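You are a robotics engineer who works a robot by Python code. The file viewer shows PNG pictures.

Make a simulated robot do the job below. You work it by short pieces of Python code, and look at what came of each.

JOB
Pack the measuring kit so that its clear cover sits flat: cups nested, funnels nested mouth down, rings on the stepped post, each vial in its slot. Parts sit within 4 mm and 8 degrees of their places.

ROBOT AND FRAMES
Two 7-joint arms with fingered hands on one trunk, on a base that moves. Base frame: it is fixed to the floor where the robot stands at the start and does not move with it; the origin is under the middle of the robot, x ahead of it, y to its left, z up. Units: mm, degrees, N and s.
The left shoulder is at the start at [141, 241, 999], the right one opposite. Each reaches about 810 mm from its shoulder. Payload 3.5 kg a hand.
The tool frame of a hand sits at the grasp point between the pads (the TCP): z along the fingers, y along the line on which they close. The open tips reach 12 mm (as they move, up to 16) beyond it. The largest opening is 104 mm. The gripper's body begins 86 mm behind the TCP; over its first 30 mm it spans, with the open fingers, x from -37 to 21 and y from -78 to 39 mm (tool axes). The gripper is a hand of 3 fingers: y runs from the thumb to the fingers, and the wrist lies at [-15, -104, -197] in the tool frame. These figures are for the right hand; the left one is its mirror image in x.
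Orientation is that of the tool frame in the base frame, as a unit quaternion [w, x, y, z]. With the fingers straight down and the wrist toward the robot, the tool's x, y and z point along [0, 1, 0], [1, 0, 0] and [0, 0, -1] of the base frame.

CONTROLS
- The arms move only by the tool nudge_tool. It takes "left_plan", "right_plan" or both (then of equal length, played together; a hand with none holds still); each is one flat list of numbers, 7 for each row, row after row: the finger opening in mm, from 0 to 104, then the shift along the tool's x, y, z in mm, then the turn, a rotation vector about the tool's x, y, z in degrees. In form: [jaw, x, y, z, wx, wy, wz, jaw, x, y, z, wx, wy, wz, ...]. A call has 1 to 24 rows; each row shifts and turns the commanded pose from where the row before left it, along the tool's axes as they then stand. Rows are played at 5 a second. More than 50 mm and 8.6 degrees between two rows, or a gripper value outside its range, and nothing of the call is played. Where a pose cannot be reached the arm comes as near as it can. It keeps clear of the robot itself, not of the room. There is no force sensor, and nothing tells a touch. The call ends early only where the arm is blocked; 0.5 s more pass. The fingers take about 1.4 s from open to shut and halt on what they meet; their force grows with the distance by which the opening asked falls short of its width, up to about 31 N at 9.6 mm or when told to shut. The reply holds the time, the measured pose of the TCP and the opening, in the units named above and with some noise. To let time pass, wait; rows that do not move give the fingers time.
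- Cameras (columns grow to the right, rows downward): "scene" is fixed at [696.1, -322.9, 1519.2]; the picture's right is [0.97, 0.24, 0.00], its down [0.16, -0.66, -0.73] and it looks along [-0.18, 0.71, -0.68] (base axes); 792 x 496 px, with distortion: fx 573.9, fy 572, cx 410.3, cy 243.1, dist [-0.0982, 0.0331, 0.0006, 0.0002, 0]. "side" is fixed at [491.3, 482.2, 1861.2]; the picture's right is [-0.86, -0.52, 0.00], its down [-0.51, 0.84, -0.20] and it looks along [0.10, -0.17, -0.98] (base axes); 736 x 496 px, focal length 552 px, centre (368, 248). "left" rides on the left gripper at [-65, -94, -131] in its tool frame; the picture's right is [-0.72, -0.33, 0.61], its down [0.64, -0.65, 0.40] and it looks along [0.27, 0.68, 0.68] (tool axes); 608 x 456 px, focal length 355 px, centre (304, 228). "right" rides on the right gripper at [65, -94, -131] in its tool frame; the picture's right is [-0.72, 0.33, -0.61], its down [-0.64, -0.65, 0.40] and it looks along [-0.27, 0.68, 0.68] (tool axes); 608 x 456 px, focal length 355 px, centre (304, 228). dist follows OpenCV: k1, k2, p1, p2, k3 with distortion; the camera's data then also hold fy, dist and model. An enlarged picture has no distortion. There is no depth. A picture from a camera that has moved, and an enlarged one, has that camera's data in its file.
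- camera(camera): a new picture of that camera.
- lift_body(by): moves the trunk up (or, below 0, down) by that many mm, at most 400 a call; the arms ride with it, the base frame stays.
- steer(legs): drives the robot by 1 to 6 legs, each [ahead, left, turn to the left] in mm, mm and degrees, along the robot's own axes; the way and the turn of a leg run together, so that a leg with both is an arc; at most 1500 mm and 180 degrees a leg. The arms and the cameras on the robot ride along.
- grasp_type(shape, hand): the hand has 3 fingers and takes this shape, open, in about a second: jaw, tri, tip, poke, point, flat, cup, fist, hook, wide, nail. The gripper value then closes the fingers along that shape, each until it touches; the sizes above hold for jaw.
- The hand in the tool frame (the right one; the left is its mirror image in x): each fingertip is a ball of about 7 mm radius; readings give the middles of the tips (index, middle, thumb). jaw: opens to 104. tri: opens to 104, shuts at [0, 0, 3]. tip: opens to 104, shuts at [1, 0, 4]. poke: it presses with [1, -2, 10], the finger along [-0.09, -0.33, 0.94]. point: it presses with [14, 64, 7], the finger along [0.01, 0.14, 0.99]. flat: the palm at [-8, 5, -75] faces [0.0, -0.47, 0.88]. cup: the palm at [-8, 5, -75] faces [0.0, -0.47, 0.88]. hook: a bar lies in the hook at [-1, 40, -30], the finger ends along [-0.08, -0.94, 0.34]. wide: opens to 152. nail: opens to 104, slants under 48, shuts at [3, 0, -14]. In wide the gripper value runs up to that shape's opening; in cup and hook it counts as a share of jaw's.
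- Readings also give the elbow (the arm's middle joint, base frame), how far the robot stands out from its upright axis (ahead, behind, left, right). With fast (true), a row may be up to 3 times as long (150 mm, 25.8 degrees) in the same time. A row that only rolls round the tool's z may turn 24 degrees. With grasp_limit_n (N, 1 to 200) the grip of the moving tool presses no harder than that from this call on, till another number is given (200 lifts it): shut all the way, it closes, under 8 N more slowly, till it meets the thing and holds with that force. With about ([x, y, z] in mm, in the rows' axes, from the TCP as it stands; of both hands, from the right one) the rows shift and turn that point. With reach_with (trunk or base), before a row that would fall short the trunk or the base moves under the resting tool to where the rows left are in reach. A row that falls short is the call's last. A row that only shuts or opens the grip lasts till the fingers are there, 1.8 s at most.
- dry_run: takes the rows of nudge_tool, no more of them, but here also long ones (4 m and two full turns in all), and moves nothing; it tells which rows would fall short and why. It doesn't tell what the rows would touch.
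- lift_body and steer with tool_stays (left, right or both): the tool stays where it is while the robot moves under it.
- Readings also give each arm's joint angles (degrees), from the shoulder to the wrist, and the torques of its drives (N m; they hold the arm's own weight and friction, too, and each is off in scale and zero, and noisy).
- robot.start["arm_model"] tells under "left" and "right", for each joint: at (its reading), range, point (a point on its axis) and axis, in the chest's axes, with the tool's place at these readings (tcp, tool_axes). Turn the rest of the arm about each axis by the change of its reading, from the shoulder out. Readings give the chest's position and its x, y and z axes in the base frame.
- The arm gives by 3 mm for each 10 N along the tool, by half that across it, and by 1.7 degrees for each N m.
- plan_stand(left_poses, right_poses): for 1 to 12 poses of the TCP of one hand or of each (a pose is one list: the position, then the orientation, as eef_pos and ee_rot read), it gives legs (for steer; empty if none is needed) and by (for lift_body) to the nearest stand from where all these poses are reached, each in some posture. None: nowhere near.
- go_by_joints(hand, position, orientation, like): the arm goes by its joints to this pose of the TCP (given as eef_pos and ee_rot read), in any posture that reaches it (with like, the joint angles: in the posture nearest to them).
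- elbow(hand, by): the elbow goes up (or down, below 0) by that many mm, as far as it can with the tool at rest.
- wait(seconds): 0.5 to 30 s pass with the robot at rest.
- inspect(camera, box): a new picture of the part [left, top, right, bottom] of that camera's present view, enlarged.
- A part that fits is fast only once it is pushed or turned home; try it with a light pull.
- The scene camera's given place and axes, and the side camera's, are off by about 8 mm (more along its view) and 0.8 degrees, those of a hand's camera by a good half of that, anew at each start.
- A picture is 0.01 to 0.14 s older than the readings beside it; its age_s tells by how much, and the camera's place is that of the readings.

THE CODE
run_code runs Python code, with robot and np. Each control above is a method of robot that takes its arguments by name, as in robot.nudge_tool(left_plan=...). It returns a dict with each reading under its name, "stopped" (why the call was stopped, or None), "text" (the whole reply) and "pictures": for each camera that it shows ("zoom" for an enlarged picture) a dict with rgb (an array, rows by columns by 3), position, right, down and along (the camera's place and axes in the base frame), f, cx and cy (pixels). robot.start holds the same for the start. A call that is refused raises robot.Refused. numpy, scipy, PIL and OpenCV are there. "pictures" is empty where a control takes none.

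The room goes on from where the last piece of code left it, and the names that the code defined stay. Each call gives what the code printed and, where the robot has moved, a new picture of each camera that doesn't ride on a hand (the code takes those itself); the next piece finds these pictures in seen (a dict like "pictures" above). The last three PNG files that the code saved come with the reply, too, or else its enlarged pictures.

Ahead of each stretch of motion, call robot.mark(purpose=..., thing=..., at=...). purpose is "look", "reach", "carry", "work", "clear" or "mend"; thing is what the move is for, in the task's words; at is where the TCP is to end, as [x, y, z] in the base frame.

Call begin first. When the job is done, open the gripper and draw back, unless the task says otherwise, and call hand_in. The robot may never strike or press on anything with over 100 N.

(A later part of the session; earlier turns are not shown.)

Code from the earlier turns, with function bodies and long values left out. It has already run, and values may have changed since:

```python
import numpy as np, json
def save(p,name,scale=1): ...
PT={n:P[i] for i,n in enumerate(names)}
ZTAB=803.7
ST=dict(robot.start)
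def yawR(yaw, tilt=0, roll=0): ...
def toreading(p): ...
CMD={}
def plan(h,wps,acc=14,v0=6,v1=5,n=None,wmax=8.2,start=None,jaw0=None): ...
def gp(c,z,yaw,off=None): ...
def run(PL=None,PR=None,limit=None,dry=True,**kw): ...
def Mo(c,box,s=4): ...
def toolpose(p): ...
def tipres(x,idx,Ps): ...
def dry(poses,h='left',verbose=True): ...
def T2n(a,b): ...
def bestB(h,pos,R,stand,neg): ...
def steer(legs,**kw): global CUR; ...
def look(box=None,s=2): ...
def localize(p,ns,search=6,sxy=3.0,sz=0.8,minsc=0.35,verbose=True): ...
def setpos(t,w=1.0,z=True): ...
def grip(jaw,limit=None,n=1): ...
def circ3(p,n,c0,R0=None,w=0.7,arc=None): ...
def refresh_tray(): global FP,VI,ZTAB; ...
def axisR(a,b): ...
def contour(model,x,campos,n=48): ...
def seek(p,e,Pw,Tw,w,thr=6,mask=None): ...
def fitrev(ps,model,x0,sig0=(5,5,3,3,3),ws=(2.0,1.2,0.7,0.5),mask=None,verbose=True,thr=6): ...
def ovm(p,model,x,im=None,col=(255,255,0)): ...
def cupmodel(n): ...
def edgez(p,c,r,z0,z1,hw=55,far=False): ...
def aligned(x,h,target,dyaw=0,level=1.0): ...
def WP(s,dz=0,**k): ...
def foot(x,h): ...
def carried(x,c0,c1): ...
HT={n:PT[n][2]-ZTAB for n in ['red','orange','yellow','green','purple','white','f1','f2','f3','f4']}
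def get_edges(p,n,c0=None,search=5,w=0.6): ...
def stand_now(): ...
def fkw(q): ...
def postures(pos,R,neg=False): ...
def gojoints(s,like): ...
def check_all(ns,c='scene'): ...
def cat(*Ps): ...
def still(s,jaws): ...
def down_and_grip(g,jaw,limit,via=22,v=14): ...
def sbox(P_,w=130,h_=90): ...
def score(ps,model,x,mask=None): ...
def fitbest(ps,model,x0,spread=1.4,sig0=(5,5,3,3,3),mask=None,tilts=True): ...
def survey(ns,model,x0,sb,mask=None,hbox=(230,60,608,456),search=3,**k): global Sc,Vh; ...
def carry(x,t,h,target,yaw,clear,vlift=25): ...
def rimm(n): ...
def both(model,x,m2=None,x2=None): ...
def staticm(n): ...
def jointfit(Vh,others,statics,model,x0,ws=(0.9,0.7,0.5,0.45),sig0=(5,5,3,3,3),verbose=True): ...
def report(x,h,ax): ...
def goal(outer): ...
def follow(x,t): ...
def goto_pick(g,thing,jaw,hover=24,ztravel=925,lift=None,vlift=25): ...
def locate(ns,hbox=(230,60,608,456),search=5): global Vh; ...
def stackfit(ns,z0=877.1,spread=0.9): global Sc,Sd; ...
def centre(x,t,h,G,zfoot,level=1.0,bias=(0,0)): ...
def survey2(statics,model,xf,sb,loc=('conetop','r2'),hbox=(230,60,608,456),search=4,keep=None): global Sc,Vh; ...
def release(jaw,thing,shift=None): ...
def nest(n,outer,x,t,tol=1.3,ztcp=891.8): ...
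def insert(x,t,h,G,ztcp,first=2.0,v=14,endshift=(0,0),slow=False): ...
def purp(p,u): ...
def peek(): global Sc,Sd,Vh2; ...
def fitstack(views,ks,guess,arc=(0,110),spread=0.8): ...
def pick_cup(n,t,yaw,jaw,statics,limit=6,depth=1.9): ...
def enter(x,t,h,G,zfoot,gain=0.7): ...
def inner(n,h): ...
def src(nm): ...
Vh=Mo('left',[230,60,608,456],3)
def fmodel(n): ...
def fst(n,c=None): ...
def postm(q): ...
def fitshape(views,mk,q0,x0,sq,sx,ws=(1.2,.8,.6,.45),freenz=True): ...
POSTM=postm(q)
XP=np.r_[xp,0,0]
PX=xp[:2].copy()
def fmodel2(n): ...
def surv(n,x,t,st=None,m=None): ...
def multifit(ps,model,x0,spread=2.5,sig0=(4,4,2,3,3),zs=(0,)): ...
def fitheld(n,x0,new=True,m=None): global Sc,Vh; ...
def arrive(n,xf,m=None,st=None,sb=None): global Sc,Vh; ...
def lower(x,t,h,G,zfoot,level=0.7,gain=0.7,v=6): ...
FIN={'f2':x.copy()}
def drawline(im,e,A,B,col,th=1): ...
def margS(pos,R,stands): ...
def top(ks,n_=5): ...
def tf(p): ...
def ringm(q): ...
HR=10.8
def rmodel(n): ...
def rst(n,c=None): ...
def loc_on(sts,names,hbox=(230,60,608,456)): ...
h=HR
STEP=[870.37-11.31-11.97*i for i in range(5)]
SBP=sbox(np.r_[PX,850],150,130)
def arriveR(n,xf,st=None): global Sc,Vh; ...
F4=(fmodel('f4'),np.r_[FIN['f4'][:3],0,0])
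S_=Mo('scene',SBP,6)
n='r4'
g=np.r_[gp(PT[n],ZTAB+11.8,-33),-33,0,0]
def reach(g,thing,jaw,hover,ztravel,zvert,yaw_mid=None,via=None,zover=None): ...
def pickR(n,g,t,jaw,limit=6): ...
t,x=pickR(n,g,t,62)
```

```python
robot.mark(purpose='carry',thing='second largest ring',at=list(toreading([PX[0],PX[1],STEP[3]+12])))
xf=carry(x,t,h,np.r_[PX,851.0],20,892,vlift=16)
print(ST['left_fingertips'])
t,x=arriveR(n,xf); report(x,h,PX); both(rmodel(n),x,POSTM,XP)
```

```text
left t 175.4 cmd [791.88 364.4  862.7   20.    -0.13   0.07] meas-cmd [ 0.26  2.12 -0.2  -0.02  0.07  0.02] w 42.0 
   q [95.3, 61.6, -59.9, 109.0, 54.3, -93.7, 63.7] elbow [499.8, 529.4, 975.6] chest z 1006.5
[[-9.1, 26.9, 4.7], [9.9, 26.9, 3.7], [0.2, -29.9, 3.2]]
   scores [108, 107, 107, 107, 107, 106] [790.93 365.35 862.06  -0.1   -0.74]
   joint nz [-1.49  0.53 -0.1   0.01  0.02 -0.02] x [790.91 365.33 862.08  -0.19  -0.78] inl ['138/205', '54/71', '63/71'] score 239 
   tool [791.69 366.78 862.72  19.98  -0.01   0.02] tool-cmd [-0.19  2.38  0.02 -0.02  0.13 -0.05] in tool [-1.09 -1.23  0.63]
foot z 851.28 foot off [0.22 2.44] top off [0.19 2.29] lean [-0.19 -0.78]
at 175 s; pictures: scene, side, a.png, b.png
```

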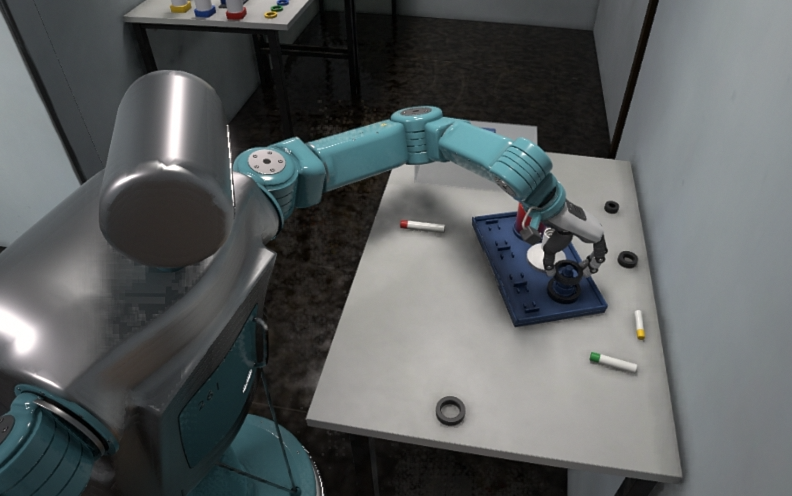

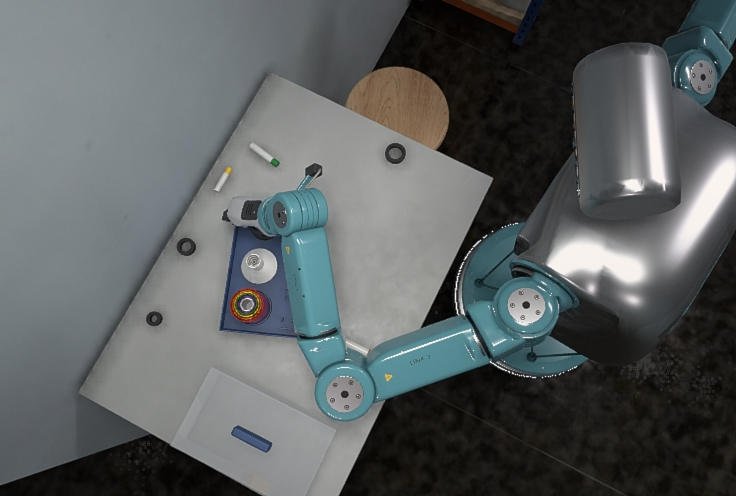

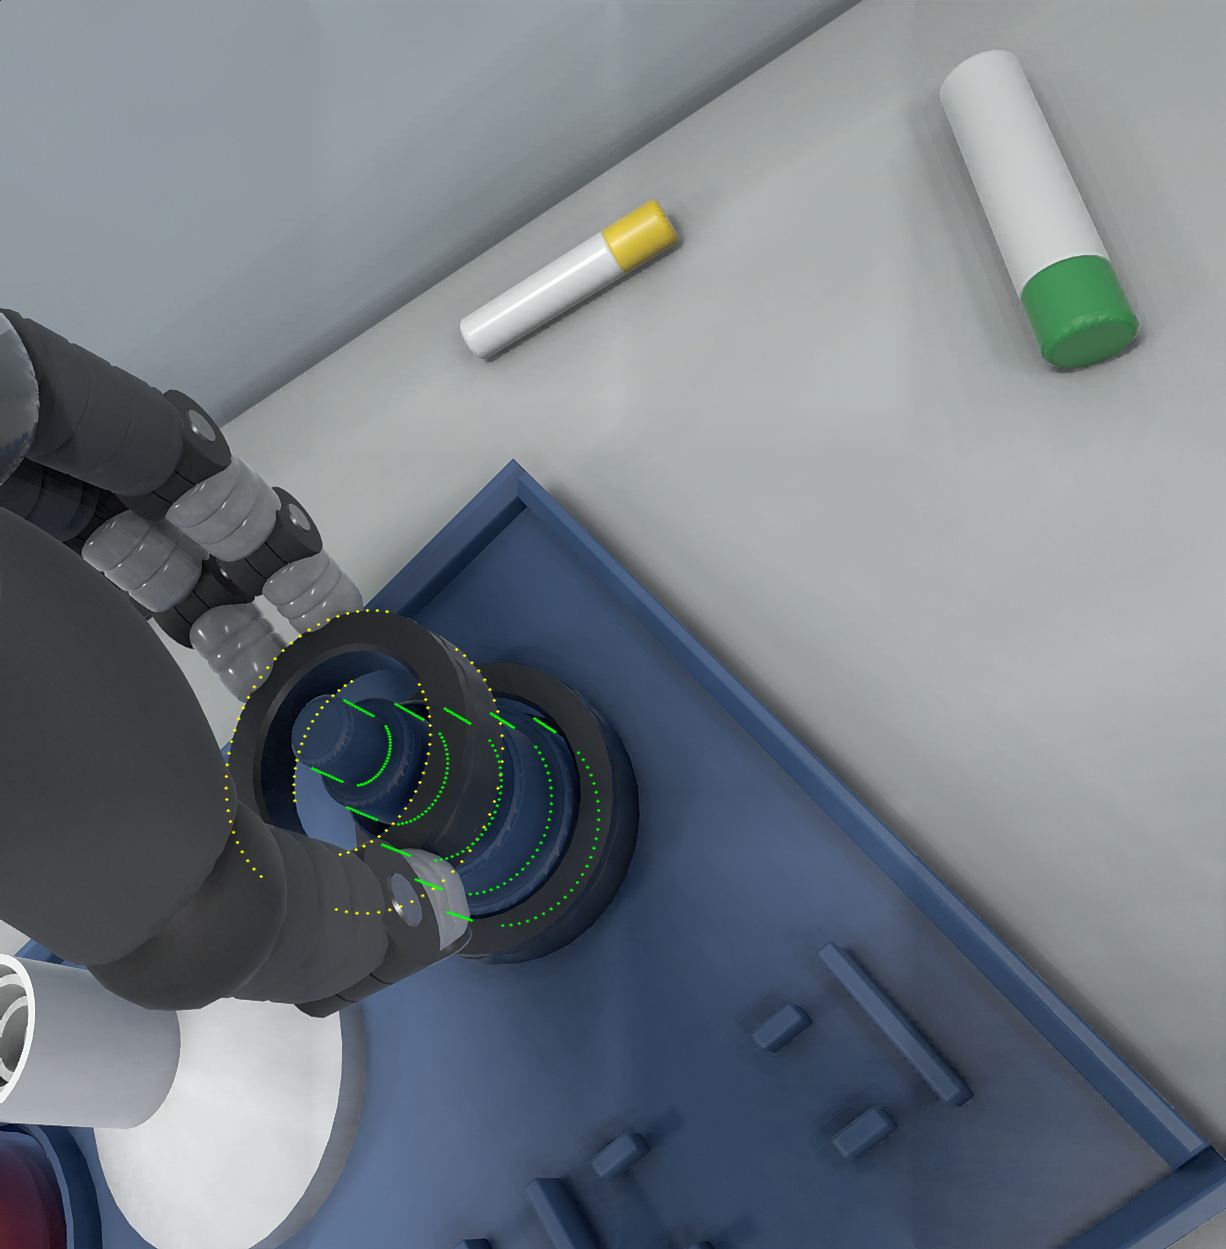

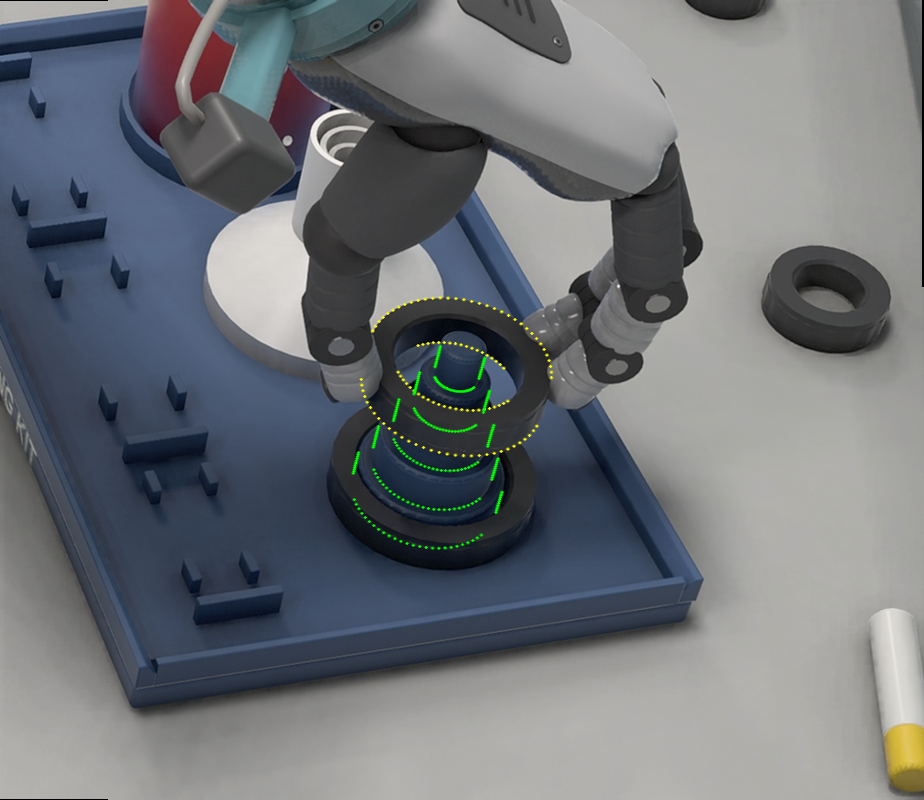

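```python
VD=Vh
lower(x,t,h,PX,837.8,level=0.6,gain=1.0,v=5)
def poststat(k):  # upper k steps of the post
    return (POSTM[:2*k],XP)
R5s=([('c',-HR,27.85,(0,70))],np.r_[FIN['r5'][:2],STEP[4]+HR,0,0])
F4s=([('c',-HT['f4']+7.8,34.5,(0,100)),('c',-HT['f4']+.3,34.5,'near')],F4[1])
t,x=arriveR(n,follow(x,t),[poststat(4),R5s,F4s]); report(x,h,PX); both(rmodel(n),x,POSTM,XP)
```

```text
left t 176.5 cmd [791.49 364.43 849.22  20.    -0.4   -0.33] meas-cmd [ 0.24 -2.21  0.08 -0.08 -0.04  0.16] w 42.0 
   q [93.6, 61.5, -60.3, 109.5, 53.5, -92.4, 64.8] elbow [499.2, 531.8, 969.5] chest z 1006.5
   scores [102, 101, 101, 101, 101, 89] [790.25 361.69 849.13   0.32  -0.42]
   joint nz [-0.86 -1.13  0.38  0.02  0.02 -0.01] x [790.29 361.68 849.14   0.22  -0.37] inl ['121/164', '15/18', '20/45', '52/71', '60/71'] score 247 
   tool [791.26 363.35 849.24  19.89  -0.29  -0.14] tool-cmd [-0.23 -1.08  0.02 -0.11  0.11  0.19] in tool [-1.23 -1.48  0.11]
foot z 838.34 foot off [-0.48 -1.28] top off [-0.43 -1.35] lean [ 0.22 -0.37]
at 177 s; pictures: scene, side, a.png, b.png
```

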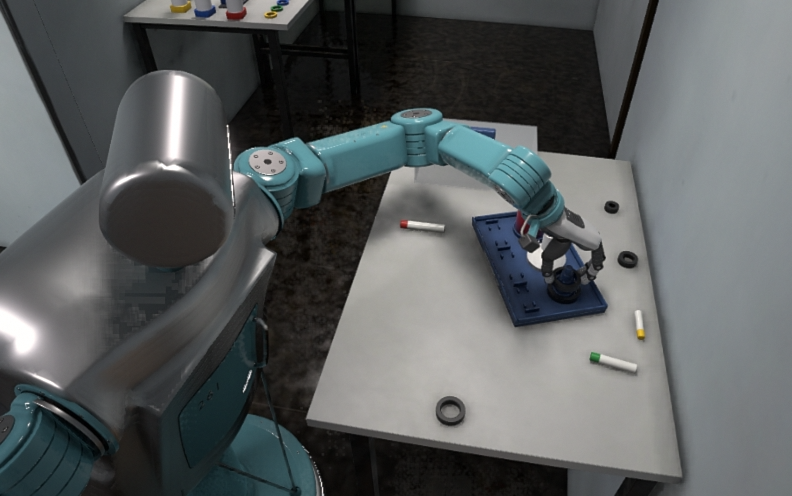

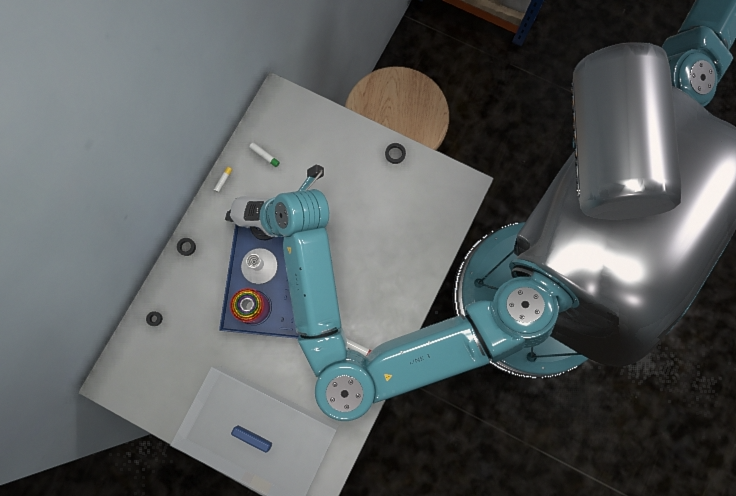

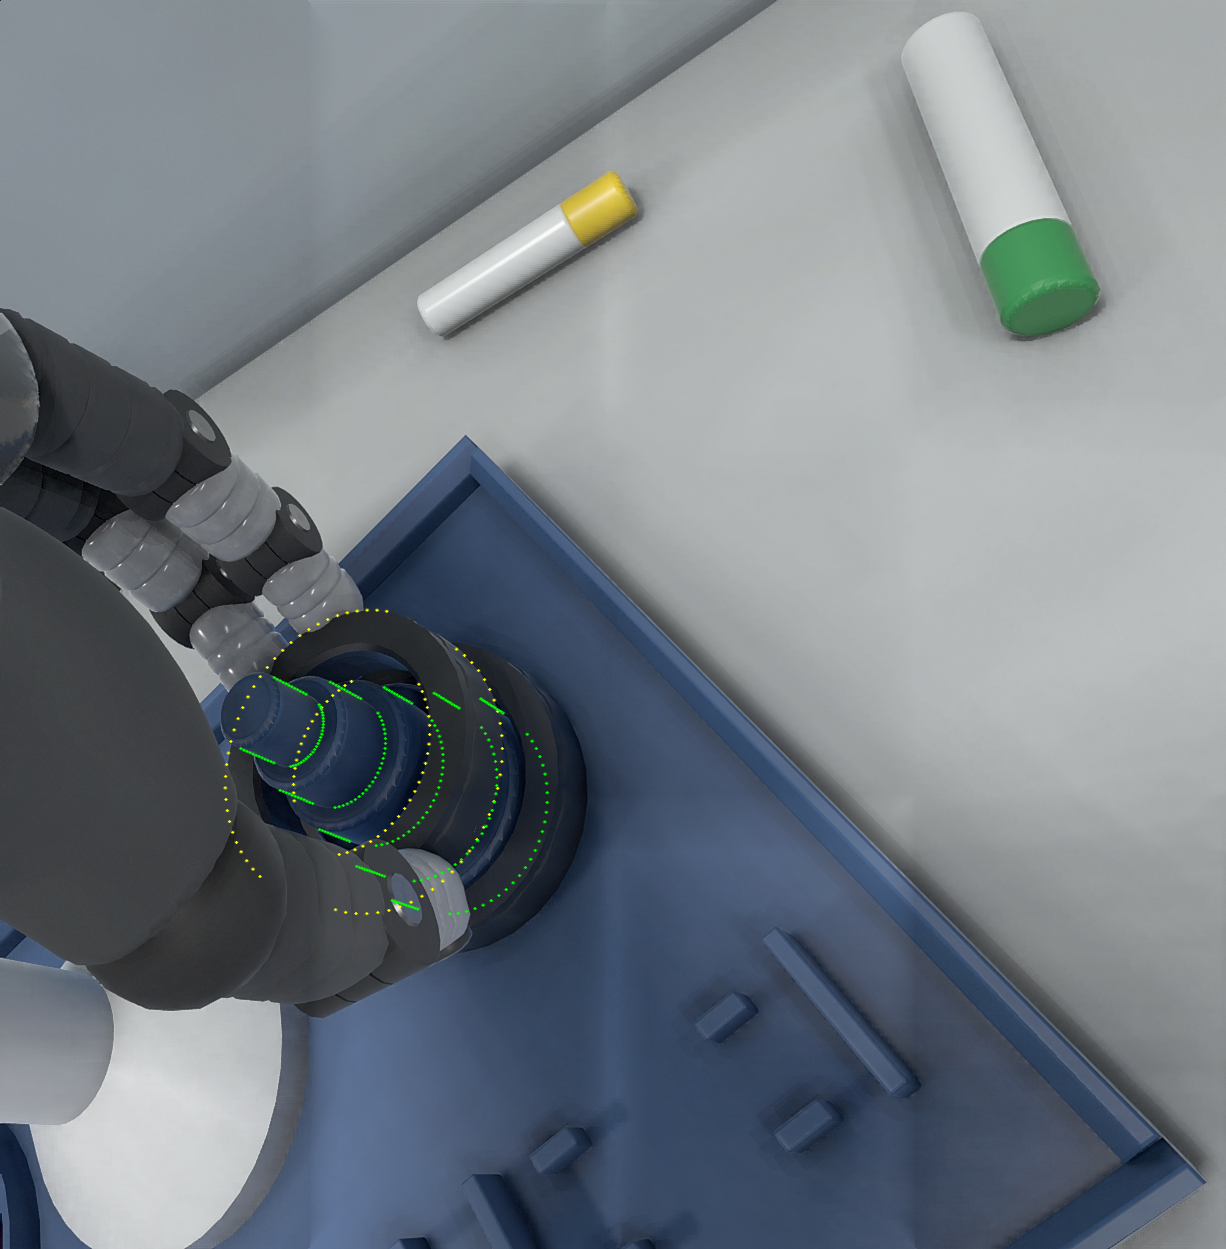

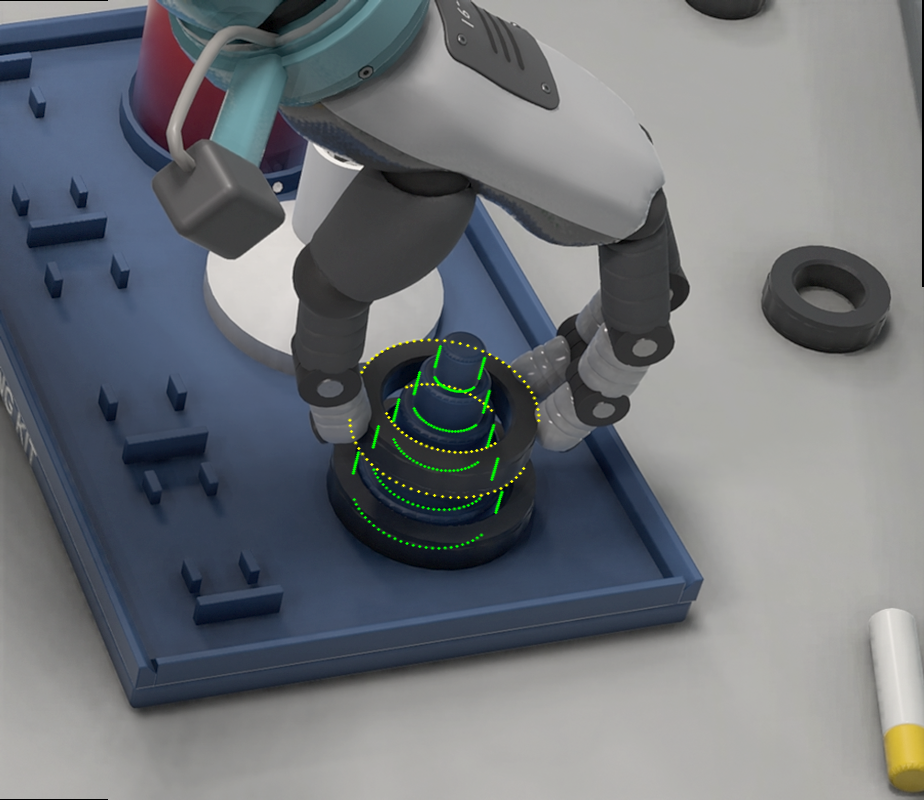

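```python
lower(x,t,h,PX,STEP[3]+0.6,level=0.3,gain=0.75,v=4)
print(ST['left_fingertips'])
xe=follow(x,t)
t,x=arriveR(n,xe,[poststat(3),R5s,F4s]); report(x,h,PX); report(xe(t),h,PX); both(rmodel(n),x,POSTM,XP)
```

```text
left t 177.8 cmd [791.61 364.33 834.65  20.    -0.38  -0.46] meas-cmd [ 0.73  0.29  0.35 -0.08 -0.06  0.29] w 42.0 
   q [91.6, 62.2, -60.8, 109.8, 52.3, -90.5, 65.5] elbow [494.9, 530.4, 962.8] chest z 1006.5
[[-9.1, 26.9, 4.7], [9.3, 26.8, 3.1], [0.2, -29.9, 3.2]]
   scores [86, 81, 81, 80, 76, 68] [789.85 363.92 834.33  -0.84   0.36]
   joint nz [ 0.55 -0.79 -0.59 -0.   -0.01  0.01] x [789.81 363.89 834.32  -0.84   0.78] inl ['119/123', '15/18', '19/45', '50/71', '47/71'] score 225 
   tool [790.89 365.25 834.9   19.93  -0.24  -0.1 ] tool-cmd [-0.71  0.93  0.25 -0.06  0.14  0.36] in tool [-0.91 -1.48  0.59]
foot z 823.52 foot off [-0.75  0.71] top off [-0.91  0.85] lean [-0.84  0.78]
foot z 824.0 foot off [-0.84  0.64] top off [-0.8   0.56] lean [ 0.19 -0.42]
at 178 s; pictures: scene, side, a.png, b.png
```

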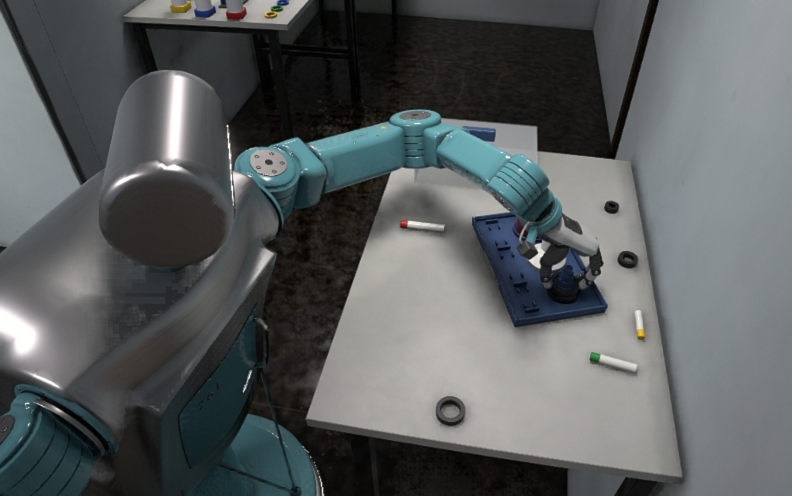

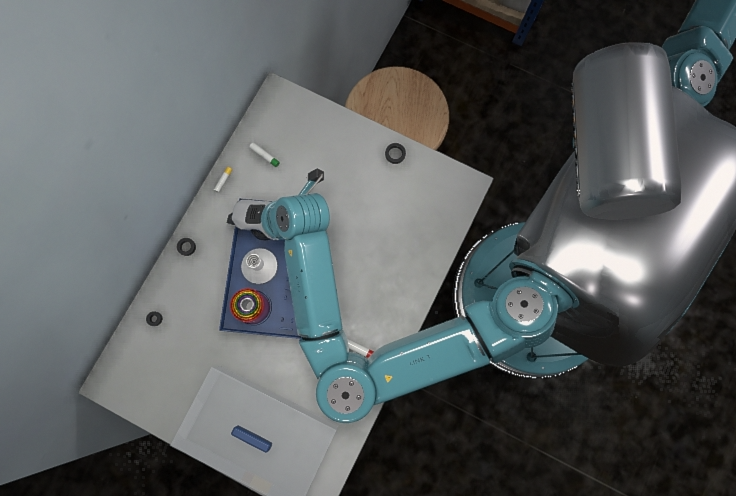

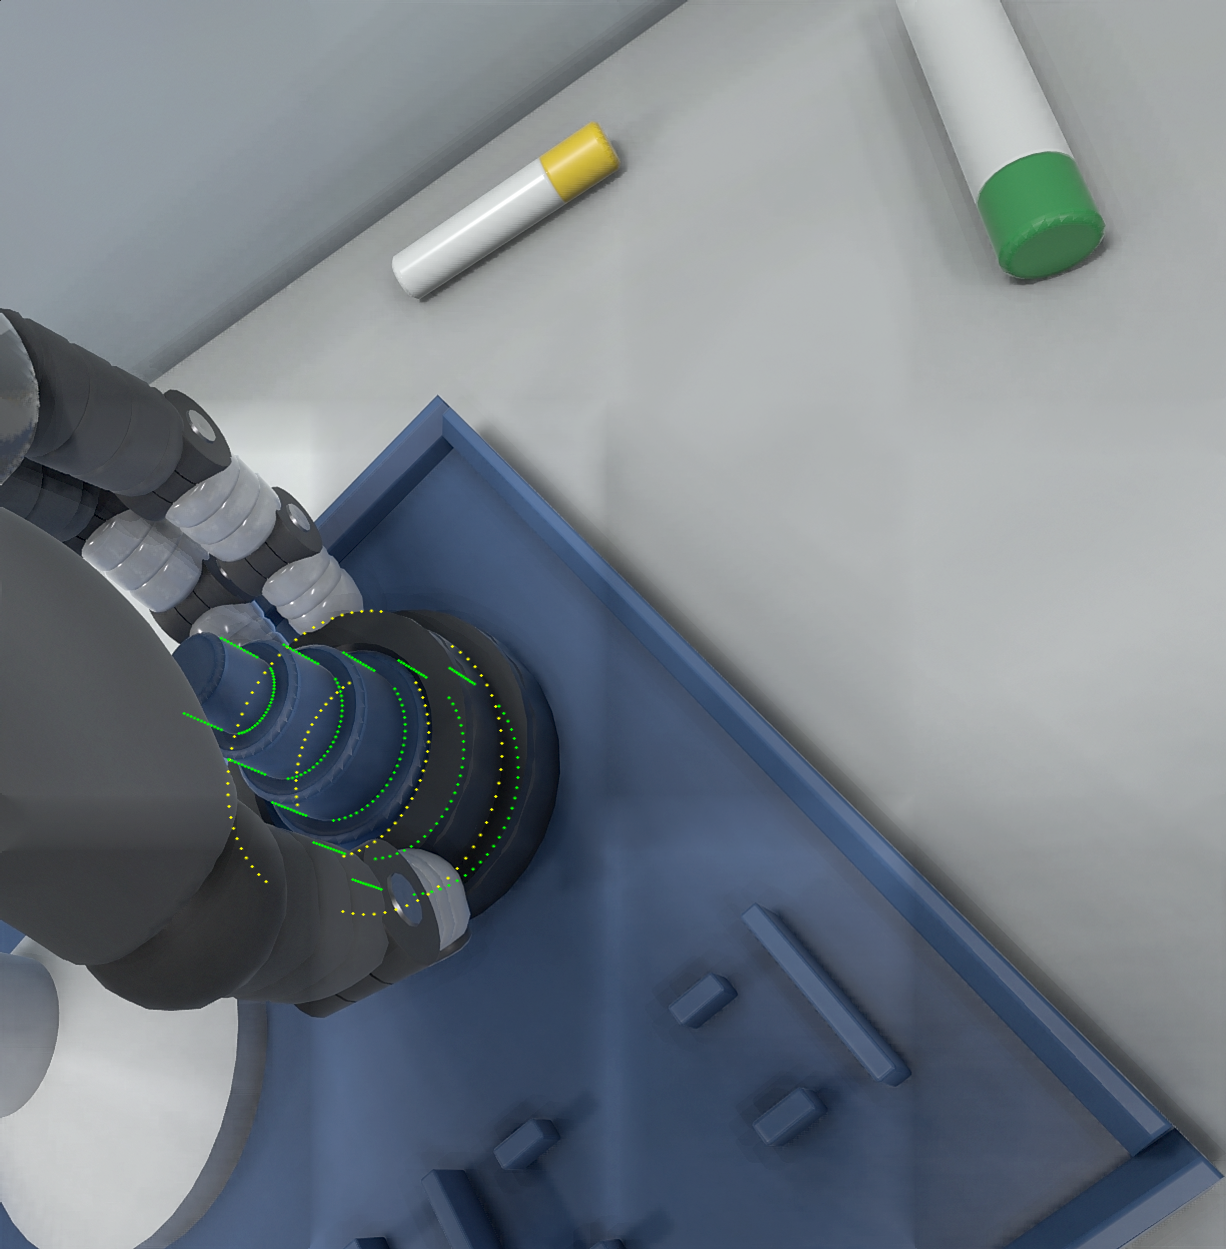

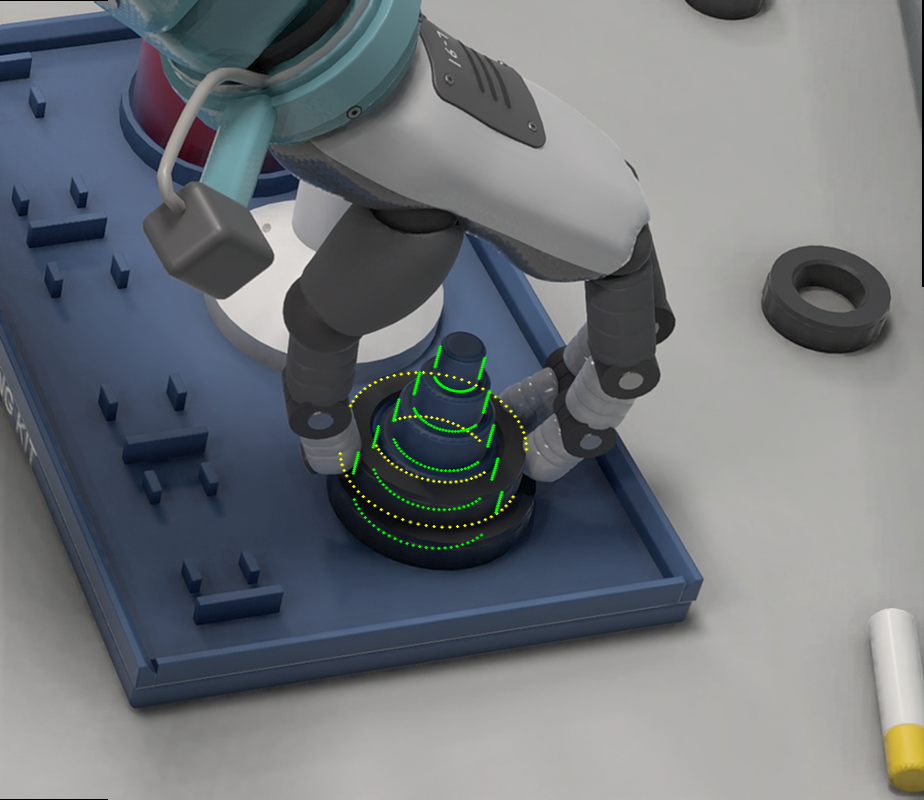

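```python
release(57,'second largest ring')
S_=Mo('scene',SBP,6); x=multifit([S_],rmodel(n),np.r_[PX,STEP[3]+HR,0,0],spread=.7,sig0=(1,1,.5,1,1)); report(x,h,PX); FIN[n]=x.copy(); save(ovm(S_,rmodel(n),x),'b.png')
check_all(['r3','r2','r1'])
CMD['left'][:3]=t[:3]
n='r3'; GO=np.array([-0.3,-1.5,0]); g=np.r_[gp(PT[n],ZTAB+11.8,-50),-50,0,0]
reach(g,'middle ring',57,20,905,886,zover=875)
t=loc_on([rst(n)],[n]); save(ovm(Vh,*rst(n)),'a.png')
```

```text
left t 179.0 cmd [791.61 364.33 834.65  20.    -0.38  -0.46] meas-cmd [ 0.83 -0.01  0.55 -0.08 -0.06  0.29] w 55.3 
   q [91.7, 62.2, -60.8, 109.8, 52.3, -90.5, 65.4] elbow [494.9, 530.4, 962.8] chest z 1006.5
   scores [48, 48, 48, 48, 48, 47] [790.59 363.57 833.88   0.27  -0.49]
foot z 823.08 foot off [-0.18  0.63] top off [-0.13  0.54] lean [ 0.27 -0.49]
r3:0.2(0.85) r2:0.2(0.68) r1:0.0(0.75)
14 rows
left t 182.2 cmd [650.7   96.75 833.57 -50.     0.     0.  ] meas-cmd [ 1.54 -0.62 -0.37  0.01 -0.22  0.08] w 56.1 
   q [92.7, 40.5, -64.2, 128.4, 65.6, -80.3, 37.8] elbow [565.2, 445.3, 941.3] chest z 1006.6
   r3 [-1.2  0. ] 0.63
   nz [ 0.8   0.11  0.48 -0.    0.01 -0.  ] cost 1.5 tool [652.82  94.75 832.97 -50.04  -0.2    0.11] tool-cmd [ 2.12 -2.   -0.6  -0.04 -0.2   0.11]
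   joint nz [ 0.12  0.32  1.29 -0.   -0.    0.  ] x [0. 0. 0. 0. 0.] inl ['64/71'] score 63 
   tool [652.12  94.96 833.76 -50.04  -0.21   0.1 ] tool-cmd [ 1.43 -1.79  0.19 -0.04 -0.21  0.1 ] in tool [-562.26 -343.08  834.03]
at 182 s; pictures: scene, side, b.png, a.png
```

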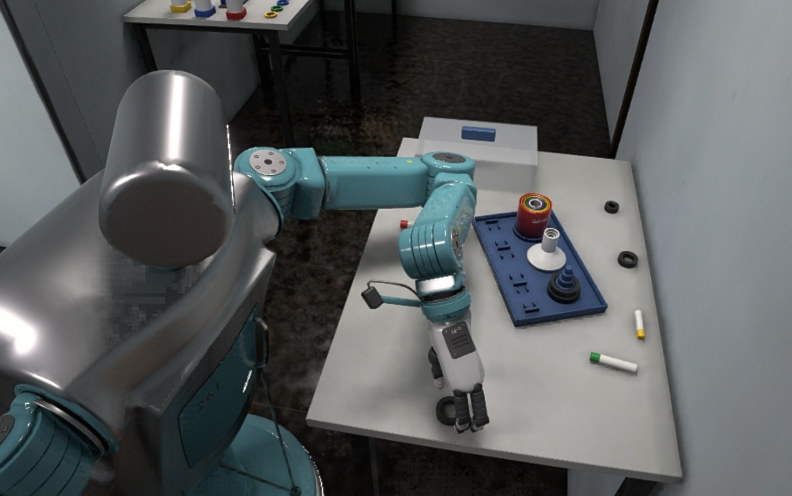

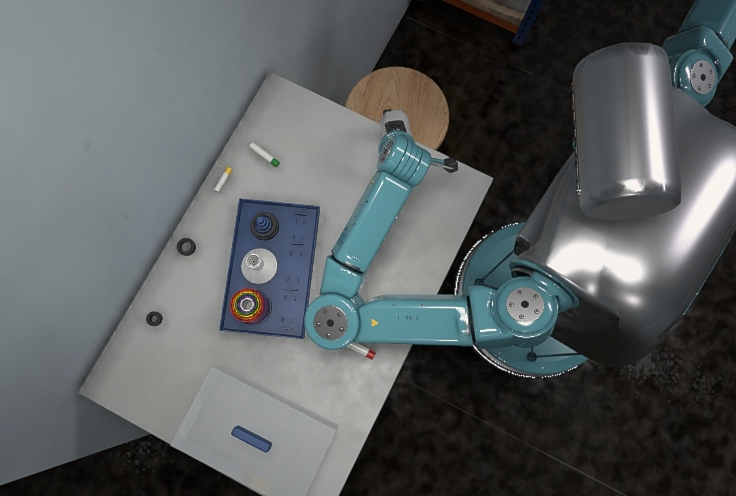

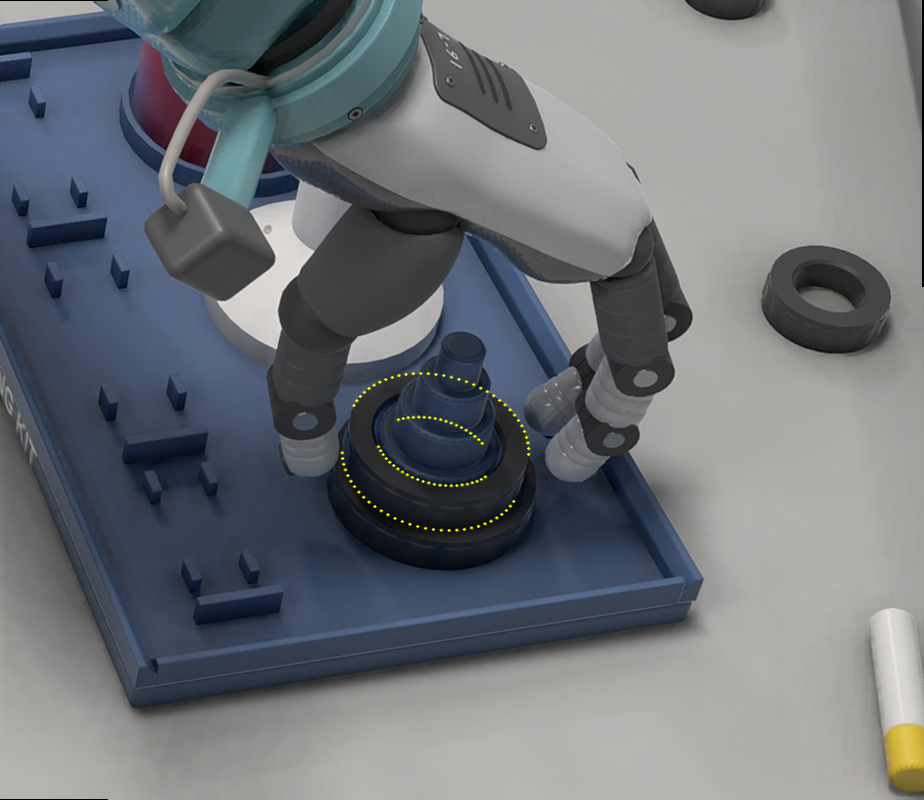

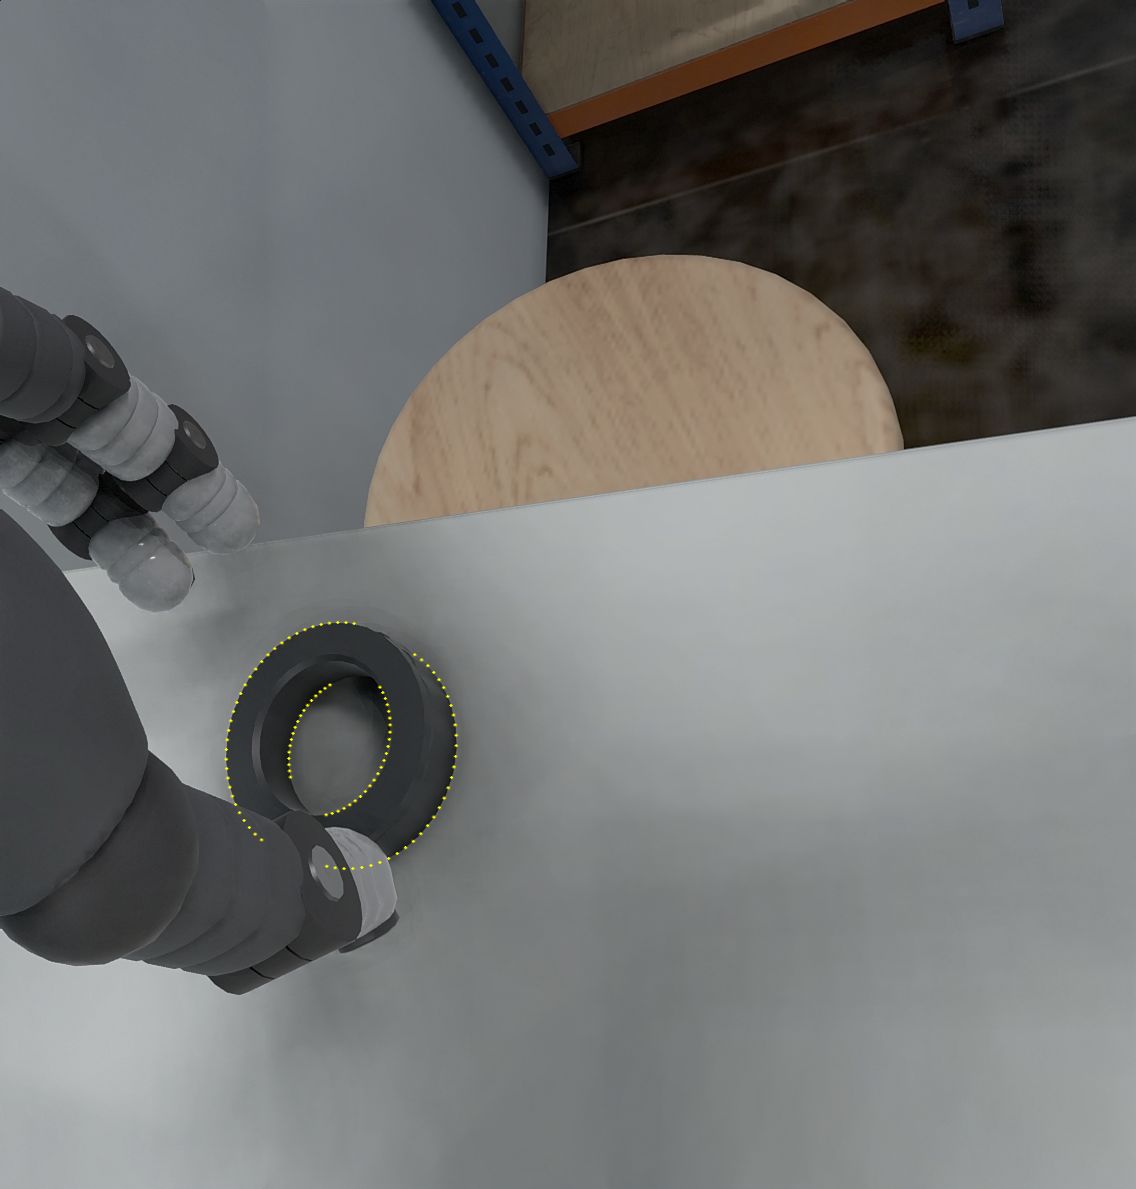

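```python
t,x=pickR(n,g,t,55)
```

```text
left t 184.6 cmd [650.7   96.75 813.57 -50.     0.     0.  ] meas-cmd [-0.65  1.68 -0.57  0.11 -0.22  0.08] w 35.0 
   q [90.0, 41.6, -65.4, 129.2, 62.6, -78.5, 37.6] elbow [561.1, 452.1, 925.7] chest z 1006.5
[[-8.4, 22.6, 3.7], [8.9, 23.1, 3.7], [-0.2, -28.1, 3.0]]
   scores [60, 60, 60, 59, 41, 39] [648.37  98.59 812.21  -0.18   0.53]
   scores [44, 44, 35, 34, 33, 27] [648.31  99.55 812.44  -0.15   0.45]
   joint nz [ 0.64 -0.45  0.07  0.    0.   -0.  ] x [648.31  99.57 812.41  -0.26   0.52] inl ['61/71', '47/71'] score 104 
   tool [650.54  97.77 813.89 -49.95  -0.07   0.13] tool-cmd [-0.16  1.02  0.32  0.05 -0.07  0.13] in tool [-0.55 -2.81  1.49]
at 185 s; pictures: scene, side, a.png, b.png
```

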